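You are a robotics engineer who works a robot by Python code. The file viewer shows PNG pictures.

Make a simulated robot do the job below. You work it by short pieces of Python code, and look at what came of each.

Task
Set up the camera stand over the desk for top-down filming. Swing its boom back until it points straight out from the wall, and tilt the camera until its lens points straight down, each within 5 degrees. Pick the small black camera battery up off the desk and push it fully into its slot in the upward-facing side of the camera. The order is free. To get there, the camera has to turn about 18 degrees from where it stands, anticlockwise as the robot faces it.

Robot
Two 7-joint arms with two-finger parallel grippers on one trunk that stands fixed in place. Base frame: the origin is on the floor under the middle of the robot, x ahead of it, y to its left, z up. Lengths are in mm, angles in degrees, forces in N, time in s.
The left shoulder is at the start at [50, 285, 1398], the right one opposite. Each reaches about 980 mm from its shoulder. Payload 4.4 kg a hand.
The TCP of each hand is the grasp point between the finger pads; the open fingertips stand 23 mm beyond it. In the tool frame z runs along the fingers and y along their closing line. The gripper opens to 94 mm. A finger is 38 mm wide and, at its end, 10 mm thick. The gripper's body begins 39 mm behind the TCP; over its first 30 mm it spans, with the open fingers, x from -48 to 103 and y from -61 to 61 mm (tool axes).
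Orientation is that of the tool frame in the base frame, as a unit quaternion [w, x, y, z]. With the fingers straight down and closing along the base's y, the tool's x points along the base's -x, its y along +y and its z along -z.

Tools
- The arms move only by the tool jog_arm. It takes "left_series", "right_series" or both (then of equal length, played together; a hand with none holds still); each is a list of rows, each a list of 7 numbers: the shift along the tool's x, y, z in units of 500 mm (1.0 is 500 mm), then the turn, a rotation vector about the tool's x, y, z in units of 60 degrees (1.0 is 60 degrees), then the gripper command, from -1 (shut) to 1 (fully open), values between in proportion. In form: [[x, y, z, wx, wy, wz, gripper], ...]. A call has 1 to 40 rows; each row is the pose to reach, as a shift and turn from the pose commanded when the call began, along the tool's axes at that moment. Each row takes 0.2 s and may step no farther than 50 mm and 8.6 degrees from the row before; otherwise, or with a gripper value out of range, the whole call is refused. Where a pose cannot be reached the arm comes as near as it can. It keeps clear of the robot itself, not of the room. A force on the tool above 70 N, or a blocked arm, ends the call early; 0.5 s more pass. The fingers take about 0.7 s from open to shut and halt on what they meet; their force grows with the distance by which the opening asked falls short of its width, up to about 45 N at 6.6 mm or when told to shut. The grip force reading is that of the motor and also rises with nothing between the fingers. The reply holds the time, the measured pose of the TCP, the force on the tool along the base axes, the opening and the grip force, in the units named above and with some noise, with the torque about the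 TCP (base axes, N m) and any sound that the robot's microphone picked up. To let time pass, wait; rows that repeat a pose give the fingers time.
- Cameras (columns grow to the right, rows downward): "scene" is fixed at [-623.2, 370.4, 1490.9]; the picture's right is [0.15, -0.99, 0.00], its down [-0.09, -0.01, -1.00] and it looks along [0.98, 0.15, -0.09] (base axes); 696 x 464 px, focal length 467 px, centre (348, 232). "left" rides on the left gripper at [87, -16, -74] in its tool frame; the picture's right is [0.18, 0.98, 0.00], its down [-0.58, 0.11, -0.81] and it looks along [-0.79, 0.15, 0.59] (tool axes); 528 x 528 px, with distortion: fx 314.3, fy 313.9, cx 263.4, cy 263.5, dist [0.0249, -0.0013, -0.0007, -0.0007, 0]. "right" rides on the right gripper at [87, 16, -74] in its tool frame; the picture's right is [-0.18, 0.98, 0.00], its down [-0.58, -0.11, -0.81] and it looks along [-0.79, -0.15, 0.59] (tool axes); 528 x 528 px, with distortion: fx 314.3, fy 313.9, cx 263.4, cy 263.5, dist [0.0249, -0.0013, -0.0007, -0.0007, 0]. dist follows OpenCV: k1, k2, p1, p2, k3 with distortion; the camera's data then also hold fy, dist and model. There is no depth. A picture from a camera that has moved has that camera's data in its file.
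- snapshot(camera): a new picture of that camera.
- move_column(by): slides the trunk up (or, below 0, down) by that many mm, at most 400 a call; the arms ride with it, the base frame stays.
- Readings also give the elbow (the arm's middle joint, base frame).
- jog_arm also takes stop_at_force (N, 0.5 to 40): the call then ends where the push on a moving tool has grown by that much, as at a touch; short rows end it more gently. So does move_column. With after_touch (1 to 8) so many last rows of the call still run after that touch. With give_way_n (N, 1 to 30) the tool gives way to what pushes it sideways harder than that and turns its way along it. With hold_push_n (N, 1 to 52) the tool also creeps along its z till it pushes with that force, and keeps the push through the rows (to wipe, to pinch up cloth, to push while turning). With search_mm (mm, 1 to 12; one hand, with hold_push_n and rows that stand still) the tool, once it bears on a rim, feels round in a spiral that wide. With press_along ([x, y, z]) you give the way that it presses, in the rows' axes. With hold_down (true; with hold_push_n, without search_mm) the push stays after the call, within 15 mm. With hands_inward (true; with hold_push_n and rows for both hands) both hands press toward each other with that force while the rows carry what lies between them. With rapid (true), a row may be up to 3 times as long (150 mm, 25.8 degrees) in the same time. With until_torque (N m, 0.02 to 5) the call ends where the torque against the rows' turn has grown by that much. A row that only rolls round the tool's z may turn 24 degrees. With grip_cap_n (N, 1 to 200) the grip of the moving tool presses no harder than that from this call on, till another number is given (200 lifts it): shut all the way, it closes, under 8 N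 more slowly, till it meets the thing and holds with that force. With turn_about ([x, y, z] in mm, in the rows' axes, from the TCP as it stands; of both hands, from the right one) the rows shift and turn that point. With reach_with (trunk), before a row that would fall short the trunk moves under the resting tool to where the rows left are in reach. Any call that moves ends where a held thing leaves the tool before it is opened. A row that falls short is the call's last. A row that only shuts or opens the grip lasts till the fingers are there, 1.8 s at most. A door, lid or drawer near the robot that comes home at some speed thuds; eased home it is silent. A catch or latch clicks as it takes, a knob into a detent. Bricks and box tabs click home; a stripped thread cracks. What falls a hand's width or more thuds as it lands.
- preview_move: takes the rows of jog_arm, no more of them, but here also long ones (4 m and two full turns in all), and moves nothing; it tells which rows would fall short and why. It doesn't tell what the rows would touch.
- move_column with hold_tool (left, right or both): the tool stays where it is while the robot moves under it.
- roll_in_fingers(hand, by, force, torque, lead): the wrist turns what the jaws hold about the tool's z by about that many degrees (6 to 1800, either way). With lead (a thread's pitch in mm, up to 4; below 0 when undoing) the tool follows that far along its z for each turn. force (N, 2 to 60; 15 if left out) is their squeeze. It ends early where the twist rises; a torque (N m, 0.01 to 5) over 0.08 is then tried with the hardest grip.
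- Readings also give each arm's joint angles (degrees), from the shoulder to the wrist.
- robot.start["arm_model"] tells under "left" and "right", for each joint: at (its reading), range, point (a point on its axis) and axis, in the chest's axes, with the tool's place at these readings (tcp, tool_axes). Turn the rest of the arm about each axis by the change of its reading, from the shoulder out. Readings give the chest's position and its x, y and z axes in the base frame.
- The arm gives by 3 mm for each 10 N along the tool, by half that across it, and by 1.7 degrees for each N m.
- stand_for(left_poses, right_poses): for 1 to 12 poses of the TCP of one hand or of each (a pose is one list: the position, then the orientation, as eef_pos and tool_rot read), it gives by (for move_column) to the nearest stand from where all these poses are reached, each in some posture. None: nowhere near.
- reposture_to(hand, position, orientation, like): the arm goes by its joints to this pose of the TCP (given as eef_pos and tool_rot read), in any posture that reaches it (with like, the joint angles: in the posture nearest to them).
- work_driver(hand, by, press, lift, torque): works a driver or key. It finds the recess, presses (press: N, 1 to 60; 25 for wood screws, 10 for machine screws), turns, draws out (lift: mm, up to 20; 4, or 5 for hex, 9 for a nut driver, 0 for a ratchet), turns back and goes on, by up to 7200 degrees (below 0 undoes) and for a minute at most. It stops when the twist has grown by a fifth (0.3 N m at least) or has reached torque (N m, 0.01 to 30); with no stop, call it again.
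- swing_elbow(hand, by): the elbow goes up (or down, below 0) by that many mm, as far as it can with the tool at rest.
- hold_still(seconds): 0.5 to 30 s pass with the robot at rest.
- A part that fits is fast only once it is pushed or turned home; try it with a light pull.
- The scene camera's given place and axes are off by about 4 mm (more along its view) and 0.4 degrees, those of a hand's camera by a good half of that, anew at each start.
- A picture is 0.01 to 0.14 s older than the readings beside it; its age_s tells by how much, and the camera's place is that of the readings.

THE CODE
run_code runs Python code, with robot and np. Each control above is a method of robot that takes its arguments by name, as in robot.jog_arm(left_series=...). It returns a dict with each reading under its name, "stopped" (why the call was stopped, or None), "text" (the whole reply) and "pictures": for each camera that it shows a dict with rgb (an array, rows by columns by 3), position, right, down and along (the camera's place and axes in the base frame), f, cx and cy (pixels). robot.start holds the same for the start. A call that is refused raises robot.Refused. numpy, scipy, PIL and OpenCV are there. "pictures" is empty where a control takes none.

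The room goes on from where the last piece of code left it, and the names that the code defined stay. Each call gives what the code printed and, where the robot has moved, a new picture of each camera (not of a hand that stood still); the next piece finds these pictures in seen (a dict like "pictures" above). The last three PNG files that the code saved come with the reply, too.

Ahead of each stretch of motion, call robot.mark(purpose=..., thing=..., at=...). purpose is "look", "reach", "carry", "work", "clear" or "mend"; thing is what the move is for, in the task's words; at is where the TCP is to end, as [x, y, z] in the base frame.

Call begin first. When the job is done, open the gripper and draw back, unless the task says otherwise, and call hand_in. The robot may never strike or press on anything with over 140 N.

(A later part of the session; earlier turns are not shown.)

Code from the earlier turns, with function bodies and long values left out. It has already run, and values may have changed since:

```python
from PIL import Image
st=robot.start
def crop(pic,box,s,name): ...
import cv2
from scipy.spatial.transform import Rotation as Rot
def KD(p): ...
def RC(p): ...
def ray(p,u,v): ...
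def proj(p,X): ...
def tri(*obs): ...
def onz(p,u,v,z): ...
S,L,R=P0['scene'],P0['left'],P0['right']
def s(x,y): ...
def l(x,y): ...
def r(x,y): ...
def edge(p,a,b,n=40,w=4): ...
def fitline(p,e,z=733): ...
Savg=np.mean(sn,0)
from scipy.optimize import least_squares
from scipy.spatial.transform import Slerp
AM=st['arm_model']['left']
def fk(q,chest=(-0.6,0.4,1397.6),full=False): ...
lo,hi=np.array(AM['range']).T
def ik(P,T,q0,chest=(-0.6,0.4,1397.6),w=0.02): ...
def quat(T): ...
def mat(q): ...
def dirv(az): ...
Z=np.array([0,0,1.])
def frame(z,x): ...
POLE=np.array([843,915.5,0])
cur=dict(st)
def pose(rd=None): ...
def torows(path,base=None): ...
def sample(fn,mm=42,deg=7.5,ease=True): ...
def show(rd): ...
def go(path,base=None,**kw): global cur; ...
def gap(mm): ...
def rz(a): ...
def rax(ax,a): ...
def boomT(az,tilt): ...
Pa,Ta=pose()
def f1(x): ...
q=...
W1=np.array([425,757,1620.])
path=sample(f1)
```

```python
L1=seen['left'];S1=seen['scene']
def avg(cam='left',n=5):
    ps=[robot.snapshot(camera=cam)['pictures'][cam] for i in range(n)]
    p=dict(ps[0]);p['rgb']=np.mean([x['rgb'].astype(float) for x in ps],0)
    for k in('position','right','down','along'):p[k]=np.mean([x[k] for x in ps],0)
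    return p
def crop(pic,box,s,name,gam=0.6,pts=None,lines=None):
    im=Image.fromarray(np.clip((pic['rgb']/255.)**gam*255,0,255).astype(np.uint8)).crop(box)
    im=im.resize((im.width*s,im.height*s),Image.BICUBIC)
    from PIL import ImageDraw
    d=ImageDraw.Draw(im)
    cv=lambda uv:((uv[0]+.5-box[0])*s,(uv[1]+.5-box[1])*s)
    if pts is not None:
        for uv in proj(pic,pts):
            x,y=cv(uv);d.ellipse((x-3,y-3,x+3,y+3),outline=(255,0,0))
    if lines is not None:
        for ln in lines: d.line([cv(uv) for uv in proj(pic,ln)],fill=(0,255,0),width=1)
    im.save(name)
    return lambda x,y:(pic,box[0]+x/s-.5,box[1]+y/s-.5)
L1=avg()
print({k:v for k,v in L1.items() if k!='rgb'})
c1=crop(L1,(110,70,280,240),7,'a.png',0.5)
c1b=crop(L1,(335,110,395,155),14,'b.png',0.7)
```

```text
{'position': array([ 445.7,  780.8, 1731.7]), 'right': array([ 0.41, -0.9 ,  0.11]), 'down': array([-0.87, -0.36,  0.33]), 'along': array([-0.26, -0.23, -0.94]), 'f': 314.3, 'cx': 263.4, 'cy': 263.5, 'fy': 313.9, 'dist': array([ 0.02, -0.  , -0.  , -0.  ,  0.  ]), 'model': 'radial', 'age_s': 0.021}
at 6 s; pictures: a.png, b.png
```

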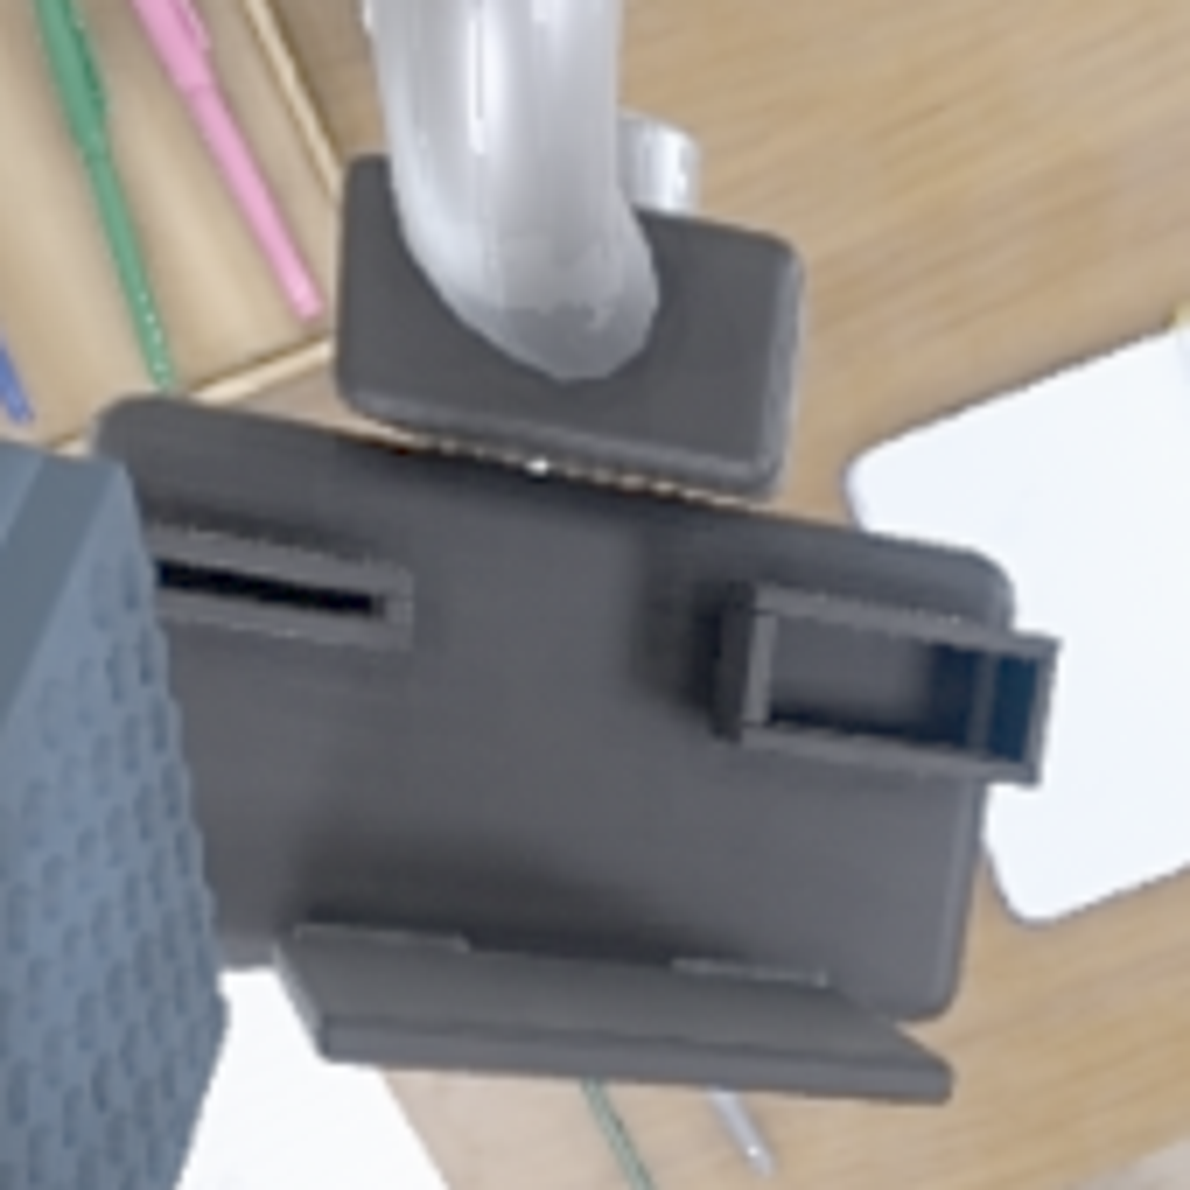

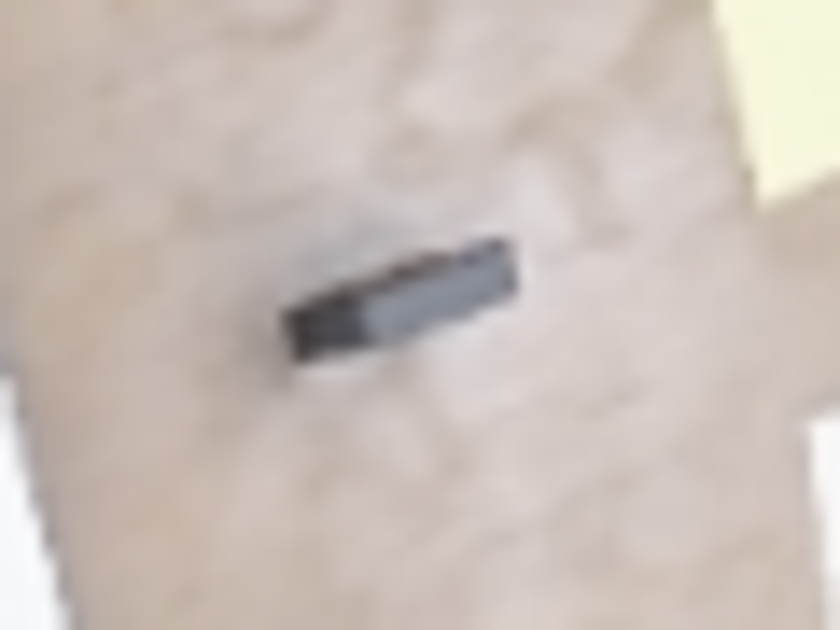

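```python
S0=dict(S);S0['rgb']=Savg
def sb(x,y):return (S0,190+x/11-.5,155+y/11-.5)
def loc(X,az):
    d=X-POLE;return np.array([d@dirv(az),d@dirv(az+90),X[2]])
for k,v in {'scrL':(sb(345,430),c1(322,1060)),'scrR':(sb(662,532),c1(948,1102)),'rimRF':(sb(745,712),c1(1037,787)),'hingeL':(sb(290,635),c1(295,930)),'hingeR':(sb(618,735),c1(825,978)),
 'bodyRF':(sb(700,775),c1(950,1015))}.items():
    X,e=tri(*v);print(k,X,e,loc(X,196.5))
# boom line: centre of tube in L1 and L
g=L1['rgb'].astype(float)
cen=[]
for v in range(2,85,8):
    row=g[v,150:215,2]-g[v,150:215,0]; th=(np.median(row[:6])+np.median(row[25:40]))/2
    idx=np.where(row>th)[0]; print(v,idx[0]+150,idx[-1]+150);cen.append(((idx[0]+idx[-1])/2+150,v))
for z in (1512,1517,1522):
  for u,v in (cen[0],cen[4],cen[8]):
    q_=onz(L1,u,v,z);d=q_[:2]-POLE[:2];print(z,q_,np.linalg.norm(d).round(),np.degrees(np.arctan2(d[1],d[0]))%360)
print(tri(s(648,467),l(499,161),c1b(400,300)))
for xy in [(360,292),(505,238),(520,292),(375,345)]:print(onz(*c1b(*xy),780))
for xy in [(280,315),(295,365)]:print(onz(*c1b(*xy),734))
```

```text
scrL [ 377.46  809.75 1481.14] [1.87 1.87] [ 476.4   -30.82 1481.14]
scrR [ 395.18  744.78 1459.82] [2.16 2.16] [ 477.86   36.5  1459.82]
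rimRF [ 433.98  743.57 1419.97] [0.05 0.05] [ 441.01   48.68 1419.97]
hingeL [ 380.25  823.59 1438.85] [1.45 1.45] [ 469.8   -43.3  1438.85]
hingeR [ 397.88  759.25 1417.31] [0.71 0.71] [ 471.16   23.39 1417.31]
bodyRF [ 398.6   740.83 1409.14] [0.27 0.27] [ 475.71   41.26 1409.14]
2 164 202
10 163 202
18 163 201
26 163 200
34 163 200
42 162 199
50 162 198
58 162 198
66 163 197
74 163 197
82 164 197
1512 [ 508.35  832.14 1512.  ] 345.0 193.98762056677222
1512 [ 494.03  828.   1512.  ] 360.0 194.07636322197544
1512 [ 478.79  823.57 1512.  ] 376.0 194.16636937761115
1517 [ 506.93  830.97 1517.  ] 347.0 194.1180903039234
1517 [ 492.93  826.92 1517.  ] 361.0 194.1992311155418
1517 [ 478.04  822.6  1517.  ] 377.0 194.28190783099203
1522 [ 505.5  829.8 1522. ] 348.0 194.24731020233486
1522 [ 491.83  825.85 1522.  ] 362.0 194.3211974759859
1522 [ 477.29  821.62 1522.  ] 378.0 194.396852666578
(array([667.75, 435.14, 749.8 ]), array([1.2 , 4.46, 3.74]))
[662.3  454.76 780.  ]
[683.99 431.97 780.  ]
[676.63 423.66 780.  ]
[654.99 446.63 780.  ]
[661.35 452.89 734.  ]
[654.16 444.74 734.  ]
at 6 s; pictures: none, as the robot has not moved
```

```python
def lin(A,B,g0=None,g1=None):
    sl=Slerp([0,1],Rot.from_matrix([A[1],B[1]]))
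    return lambda x:(A[0]+(B[0]-A[0])*x,sl(np.clip(x,0,1)).as_matrix(),g0+((g1 if g1 is not None else g0)-g0)*x)
az0=194.3
Tg=boomT(az0,22);Pg=POLE+dirv(az0)*248+Z*1521
Ppre=Pg-Tg[:,2]*65
path=sample(lin(pose(),(Ppre,Tg),1.0,gap(75)))
print(robot.preview_move(left_series=torows(path+sample(lin((Ppre,Tg),(Pg,Tg),gap(75)))))['text'])
robot.mark(purpose="reach",thing="boom of the camera stand",at=Pg.tolist())
rd=go(path)
L2=avg()
```

```text
every row is in reach
{'stopped': None, 'time_s': 8.5, 'left_eef_pos': [580.1, 847.5, 1581.0], 'left_tool_rot': [-0.027, 0.974, 0.123, 0.19], 'left_wrist_force': [1.4, 1.0, 0.1], 'left_torque': [0.04, -0.01, 0.02], 'left_finger_gap': 75.0, 'left_gripper_force': 0.0, 'left_joint angles': [-31.1, 131.4, 8.5, 35.1, -39.6, 82.0, -20.2], 'left_elbow': [213.2, 598.0, 1627.7], "left joints allow a turn about the tool's z of": [150.0, -200.0], 'chest position': [-0.2, 0.6, 1397.8]}
["left joints allow a turn about the tool's z of: [150.0, -200.0]"]
at 9 s; pictures: scene, left
```

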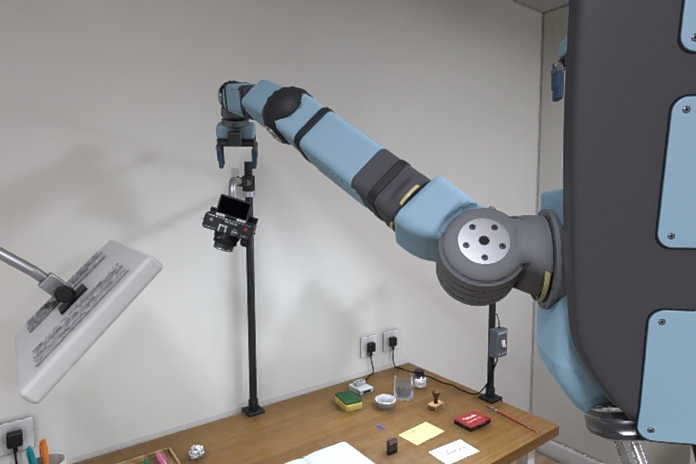

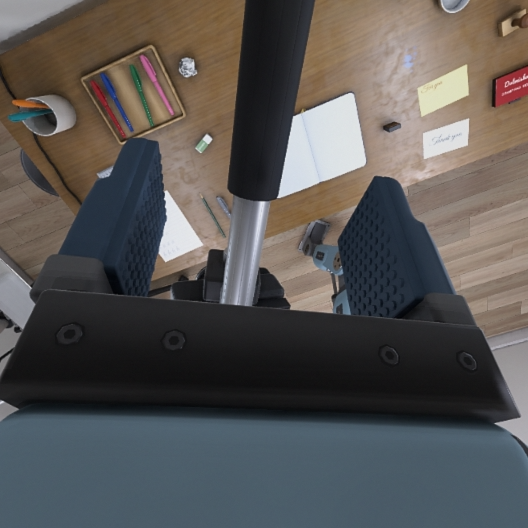

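```python
g=L2['rgb'].astype(float)
obs=[]
for v in (5,30,60,90):
    row=g[v,215:335].sum(1);idx=np.where(row<150)[0];print(v,idx[0]+215,idx[-1]+215);obs.append((L2,(idx[0]+idx[-1])/2+215,v))
for v in (205,215,240):
    row=g[v,215:275,2]-g[v,215:275,0];idx=np.where(row>0)[0];print(v,idx[0]+215,idx[-1]+215)
obs+=[(L2,250.5,205),(L2,244.5,240)]
obs+=[(L1,u,v) for u,v in cen[:9:4]]
obs+=[(L,430+257/4-.5,1125/4-.5),(L,430+392/4-.5,965/4-.5),(L,430+225/4-.5,1165/4-.5)]
def res(x):
    p0=np.array([843,x[0],x[1]]);a=dirv(x[2]);out=[]
    for ob in obs:
        o,d=ray(*ob);n=np.cross(a,d);out.append((o-p0)@n/np.linalg.norm(n))
    return out
r_=least_squares(res,[915,1515,194]);print(r_.x,r_.fun)
print('foam end',loc(onz(L2,253,195,1520),194.3),loc(onz(L2,278,2,1517),194.3))
print(tri(l(499,161),c1b(400,300),(L2,392,126.5),s(648,467)))
print(tri(l(1048,160),(L2,188,67),(S,197,451.5)))
```

```text
5 246 302
30 243 298
60 240 292
90 237 287
205 220 268
215 227 266
240 229 262
[ 924.5  1514.95  195.68] [ 0.28  0.15 -0.15 -0.24  1.51  0.74 -1.07 -0.96 -0.81 -0.37  3.1  -1.94]
foam end [ 274.93   -0.32 1520.  ] [ 194.97   -2.39 1517.  ]
(array([668.49, 434.72, 749.64]), array([5.11, 3.16, 1.94, 0.84]))
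(array([570.63, 988.57, 742.76]), array([5.19, 3.57, 4.7 ]))
at 9 s; pictures: none, as the robot has not moved
```

```python
def sedge(p,a,b,fn,n=12,w=4):
    from scipy.ndimage import map_coordinates
    g=fn(p['rgb'].astype(float))
    a=np.array(a,float);b=np.array(b,float);t=(b-a)/np.linalg.norm(b-a);nn=np.array([-t[1],t[0]]);out=[]
    for q in np.linspace(a,b,n):
        ss=np.arange(-w,w+.01,.25);pp=q+ss[:,None]*nn
        val=map_coordinates(g,[pp[:,1],pp[:,0]],order=1);d=np.abs(np.gradient(val))**3
        out.append(q+nn*(ss*d).sum()/d.sum())
    return np.array(out)
rb=lambda g:g[...,0]-g[...,2]
red=lambda g:g[...,0]
E=[(L2,sedge(L2,(245,5),(229,180),red),0),(L2,sedge(L2,(314,5),(281,180),red),0),
   (L1,sedge(L1,(163.5,3),(161.5,60),rb),1),(L1,sedge(L1,(202.5,3),(198,60),rb),1),
   (L2,sedge(L2,(233,203),(228,238),rb,5,3),1),(L2,sedge(L2,(269,206),(262,245),rb,5,3),1)]
def res(x):
    p0=np.array([843,x[0],x[1]]);a=dirv(x[2]);out=[]
    for p,e,k in E:
        for u,v in e:
            o,d=ray(p,u,v);n=np.cross(a,d);out.append(abs((o-p0)@n/np.linalg.norm(n))-x[3+k])
    for ob in obs[-3:]:
        o,d=ray(*ob);n=np.cross(a,d);out.append(.5*(o-p0)@n/np.linalg.norm(n))
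    return out
r_=least_squares(res,[915,1515,194,15,11],loss='soft_l1',f_scale=.5);print(r_.x,r_.fun)
x=r_.x;p0=np.array([843,x[0],x[1]])
print(loc(p0+dirv(x[2])*248,194.3))
crop(L2,(150,0,400,320),4,'a.png',0.6,lines=[[p0+dirv(x[2])*t for t in range(180,400,20)]])
```

```text
[ 919.5  1520.03  194.88   13.51    9.98] [ 0.17  0.24  0.16  0.16  0.1   0.04  0.02  0.01 -0.08 -0.05 -0.2  -0.1  -0.12 -0.16 -0.11 -0.08 -0.1  -0.04 -0.01 -0.02 -0.    0.05  0.06  0.09
  0.28  0.3   0.19  0.19  0.19  0.13  0.05  0.05 -0.02 -0.16 -0.34 -0.54 -0.18 -0.19 -0.14 -0.17 -0.1  -0.12 -0.08 -0.21 -0.09 -0.1   0.03  0.12
 -0.15  0.13 -0.17 -0.28 -0.35  0.37  0.31  0.42  0.31  0.33  0.95  3.18  0.01]
[ 247.     -1.36 1520.03]
at 9 s; pictures: a.png
```

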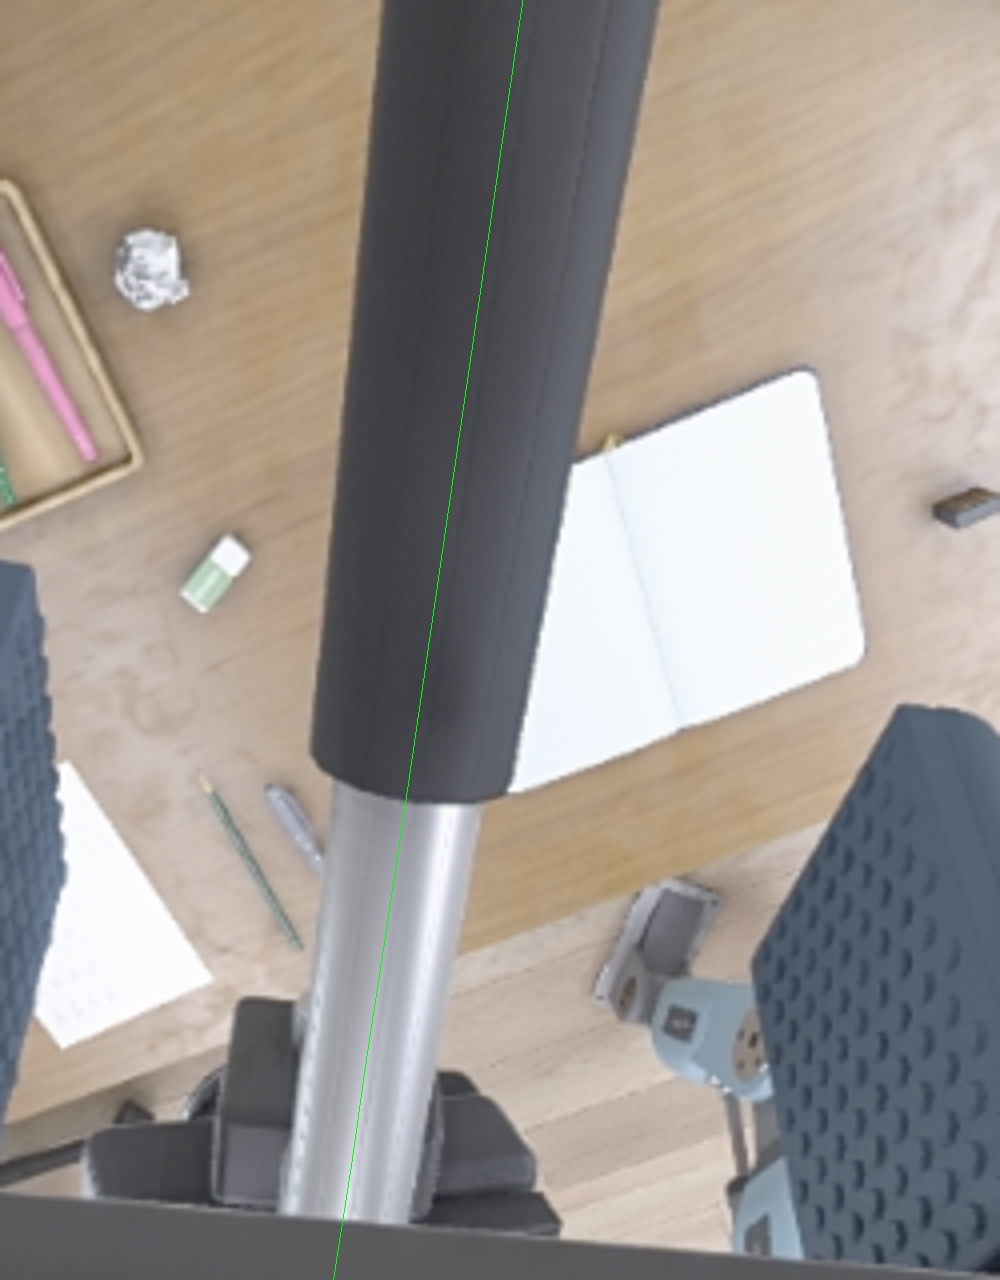

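```python
POLE=np.array([843.5,917.5,0]);az0=194.6
Tg=boomT(az0,22);Pg=p0+dirv(x[2])*247;Pg[2]=1523.5
print(loc(Pg,az0))
path=sample(lin(pose(),(Pg,Tg),gap(75),gap(55)),mm=25)+[(Pg,Tg,-1)]
robot.mark(purpose="reach",thing="boom of the camera stand",at=Pg.tolist())
rd=go(path,grip_cap_n=30)
```

```text
[ 246.98   -0.85 1523.5 ]
{'stopped': None, 'time_s': 11.3, 'left_eef_pos': [602.9, 855.9, 1522.0], 'left_tool_rot': [-0.023, 0.973, 0.126, 0.19], 'left_wrist_force': [0.8, 1.2, 0.3], 'left_torque': [0.02, 0.15, -0.01], 'left_finger_gap': 26.9, 'left_gripper_force': 26.9, 'left_joint angles': [-36.6, 129.7, 9.7, 35.6, -38.0, 77.1, -20.3], 'left_elbow': [230.2, 604.7, 1605.0], "left joints allow a turn about the tool's z of": [150.0, -200.0], 'chest position': [-0.6, 0.3, 1397.8]}
["left joints allow a turn about the tool's z of: [150.0, -200.0]"]
at 11 s; pictures: scene, left
```

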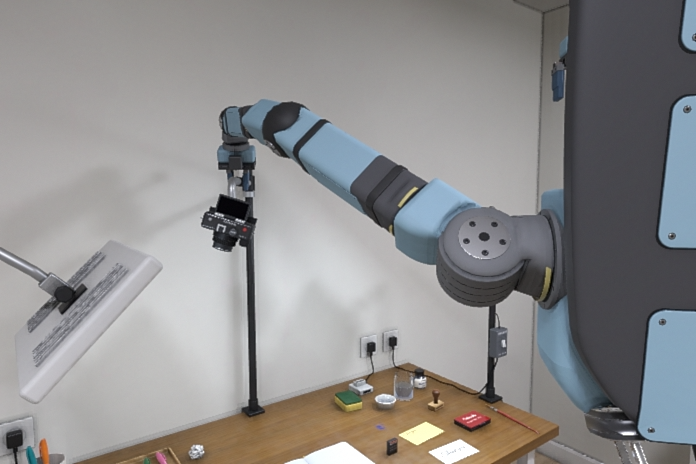

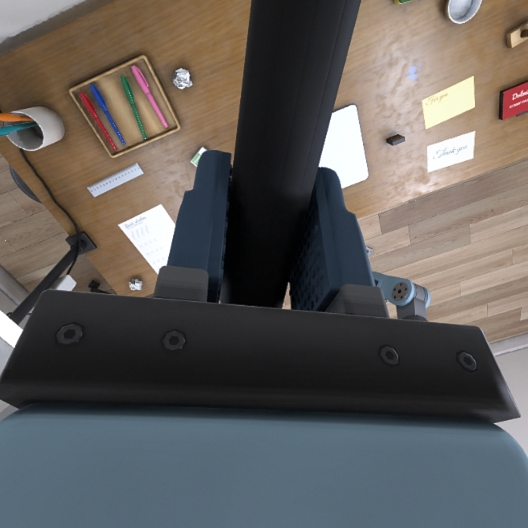

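```python
Pa,Ta=pose()
d=Pa-POLE;aznow=np.degrees(np.arctan2(d[1],d[0]))%360;print(aznow)
sw=225.3-aznow
def f2(x):
    Rz_=rz(sw*x);return POLE+Rz_@(Pa-POLE),Rz_@Ta,-1
path=sample(f2,mm=12)
print(len(path),robot.preview_move(left_series=torows(path))['text'])
robot.mark(purpose="work",thing="boom of the camera stand",at=path[-1][0].tolist())
rd=go(path,stop_at_force=35)
d=pose()[0]-POLE;print(np.degrees(np.arctan2(d[1],d[0]))%360,np.linalg.norm(d[:2]))
```

```text
194.36076687369402
14 every row is in reach
{'stopped': None, 'time_s': 17.2, 'left_eef_pos': [668.3, 742.2, 1521.5], 'left_tool_rot': [-0.074, 0.908, 0.374, 0.177], 'left_wrist_force': [-2.4, -3.0, 0.6], 'left_torque': [0.08, -0.17, -0.6], 'left_finger_gap': 26.9, 'left_gripper_force': 26.8, 'left_joint angles': [-35.3, 139.2, 9.3, 50.2, -48.4, 71.5, 27.3], 'left_elbow': [253.4, 556.6, 1647.8], "left joints allow a turn about the tool's z of": [200.0, -150.0], 'chest position': [0.6, -0.3, 1397.6]}
["left joints allow a turn about the tool's z of: [200.0, -150.0]"]
225.01634686960296 247.840936893
at 17 s; pictures: scene, left
```

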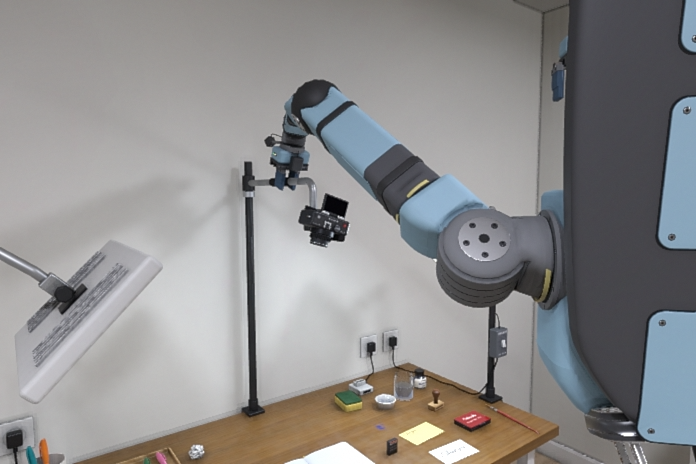

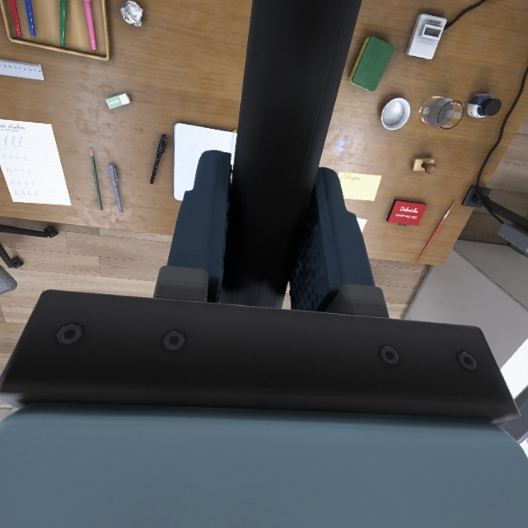

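```python
S3=avg('scene',8)
def moved(p,Rm,c):
    q=dict(p);q['position']=c+Rm@(np.array(p['position'])-c)
    for k in('right','down','along'):q[k]=Rm@np.array(p[k])
    return q
Rs=rz(30.65)
S0v,L1v,L2v,L0v=[moved(p,Rs,POLE) for p in (S0,L1,L2,L)]
c3=crop(S3,(280,170,360,255),13,'a.png',0.5)
c2=crop(L2,(160,235,300,315),8,'b.png',0.45)
```

```text
at 17 s; pictures: a.png, b.png
```

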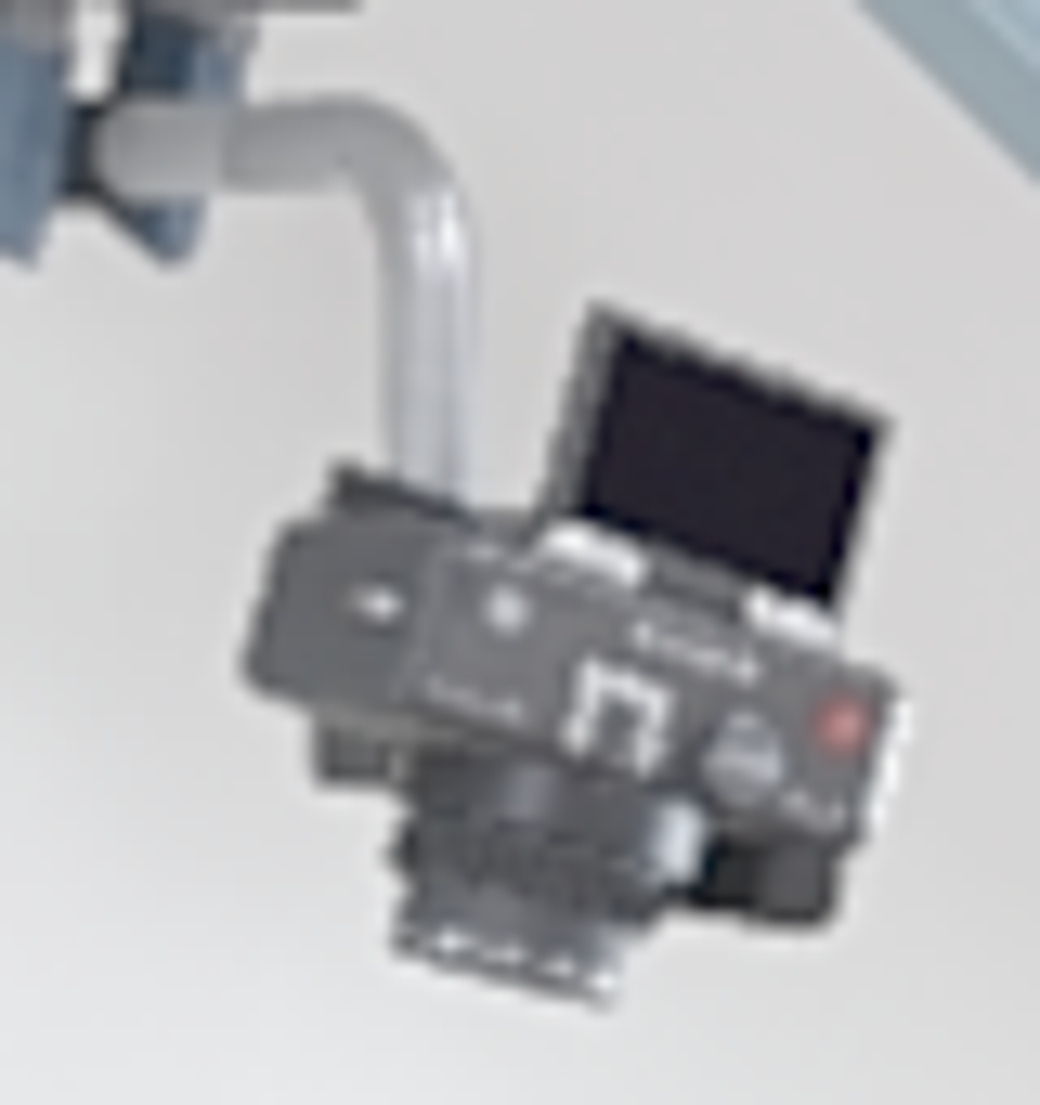

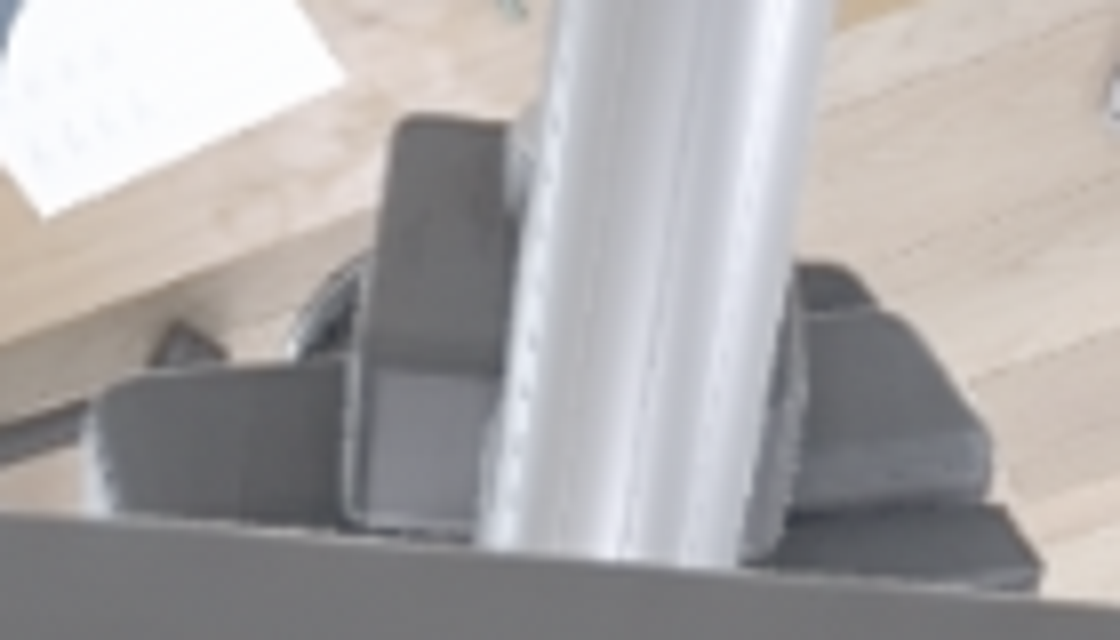

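```python
def v_(ob,p):return (p,ob[1],ob[2])
sv=lambda x,y:v_(sb(x,y),S0v)
l1=lambda x,y:v_(c1(x,y),L1v)
l2=lambda x,y:v_(c2(x,y),L2v)
for k,v in {'scrL':(sv(345,430),l1(322,1060),c3(597,303)),'scrR':(sv(662,532),l1(948,1102),c3(895,420)),
 'red':(sv(613,820),c3(842,725)),'silver':(sv(234,706),c3(505,610)),'dial':(sv(490,850),c3(745,760)),'shoe':(sv(355,800),c3(618,710)),
 'lensfront':(sv(365,1030),c3(505,970)),'lensring':(sv(390,935),c3(525,880)),
 'rimRB':(l1(1060,640),l2(1003,503)),'rimRF':(l1(1037,787),l2(1043,570),sv(745,712)),
 'bodyLB':(l1(100,415),l2(110,490),c3(285,525)),'bodyRB':(l1(1010,580),l2(985,440)),
 'blockLB':(l1(350,160),l2(372,372)),
 'cardLF':(sv(238,568),c3(440,490)),
 }.items():
    X,e=tri(*v);print(k,e,loc(X,225))
for ob in (c3(430,400),c3(250,143),c3(352,780),c3(312,775)):
    o,d=ray(*ob);nn=dirv(315);t=(POLE-o)@nn/(d@nn);print(loc(o+d*t,225))
for rr in (380,385):
  for ob in (l1(650,118),l1(700,170),l2(507,180)):
    o,d=ray(*ob);nn=dirv(225);t=(rr-(o-POLE)@nn)/(d@nn);print(rr,loc(o+d*t,225))
```

```text
scrL [2.86 2.06 2.69] [ 476.44  -12.33 1481.53]
scrR [1.68 2.83 1.46] [ 476.33   55.64 1459.42]
red [0. 0.] [ 474.39   42.6  1399.85]
silver [0.41 0.41] [ 472.65  -33.93 1424.39]
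dial [0.18 0.18] [ 476.92   17.75 1394.24]
shoe [0.32 0.32] [ 474.3    -9.74 1404.78]
lensfront [0.17 0.17] [ 441.43  -14.2  1352.65]
lensring [1.39 1.39] [ 440.19   -8.74 1371.31]
rimRB [2.38 2.38] [ 420.95   65.18 1413.46]
rimRF [4.44 5.62 2.94] [ 435.65   68.12 1417.2 ]
bodyLB [0.79 2.08 2.32] [ 415.87  -49.99 1438.3 ]
bodyRB [0.23 0.23] [ 413.99   59.5  1409.49]
blockLB [0.5 0.5] [ 385.09  -21.99 1449.34]
cardLF [2.55 2.55] [ 453.46  -35.96 1449.17]
[ 393.19   -0.   1461.89]
[ 323.86   -0.   1513.95]
[ 362.28    0.   1383.53]
[ 346.5     0.   1383.47]
380 [ 380.     12.04 1484.24]
380 [ 380.     15.68 1460.22]
380 [ 380.     -8.7  1412.69]
385 [ 385.     14.82 1515.75]
385 [ 385.     18.   1494.79]
385 [ 385.     -8.55 1404.27]
at 17 s; pictures: none, as the robot has not moved
```

```python
from PIL import ImageDraw
from scipy.ndimage import map_coordinates
N=dirv(225);U=dirv(315)
def rect(p,O,ax,ay,xr,yr,s,name,gam=0.5,grid=10,marks=None):
    xs=np.arange(xr[0],xr[1],1/s);ys=np.arange(yr[1],yr[0],-1/s)
    X,Y=np.meshgrid(xs,ys);W=O+X[...,None]*ax+Y[...,None]*ay
    K,D=KD(p);Xc=(W.reshape(-1,3)-p['position'])@RC(p).T
    x=Xc[:,0]/Xc[:,2];y=Xc[:,1]/Xc[:,2];r2=x*x+y*y;k=1+D[0]*r2+D[1]*r2*r2
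    xd=x*k+2*D[2]*x*y+D[3]*(r2+2*x*x);yd=y*k+D[2]*(r2+2*y*y)+2*D[3]*x*y
    uu=(K[0,0]*xd+K[0,2]).reshape(X.shape).astype(np.float32);vv=(K[1,1]*yd+K[1,2]).reshape(X.shape).astype(np.float32)
    im=cv2.remap(p['rgb'].astype(np.float32),uu,vv,cv2.INTER_CUBIC)
    im=Image.fromarray(np.clip((np.clip(im,0,255)/255.)**gam*255,0,255).astype(np.uint8));d=ImageDraw.Draw(im)
    if grid:
        for gx in range(int(np.ceil(xr[0]/grid))*grid,int(xr[1]),grid):
            d.text(((gx-xr[0])*s+2,0),str(gx),fill=(255,0,0))
            for gy in range(int(np.ceil(yr[0]/grid))*grid,int(yr[1]),grid):
                px,py=(gx-xr[0])*s,(yr[1]-gy)*s;d.line((px-3,py,px+3,py),fill=(0,255,0));d.line((px,py-3,px,py+3),fill=(0,255,0))
                d.text((0,py),str(gy),fill=(255,0,0))
    if marks is not None:
        for ln in marks:d.line([((a-xr[0])*s,(yr[1]-b)*s) for a,b in ln],fill=(255,255,0))
    im.save(name)
def camax(t):return np.cos(np.radians(t))*U-np.sin(np.radians(t))*Z,np.sin(np.radians(t))*U+np.cos(np.radians(t))*Z
A,B=camax(18)
rect(S0v,POLE+N*441+Z*1410,A,B,(-80,80),(-80,80),6,'a.png')
rect(S3,POLE+N*441+Z*1410,A,B,(-80,100),(-80,80),6,'b.png')
rect(L1v,POLE+Z*1410+B*19,A,-N,(-80,80),(-500,-360),6,'c.png')
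```

```text
at 17 s; pictures: a.png, b.png, c.png
```

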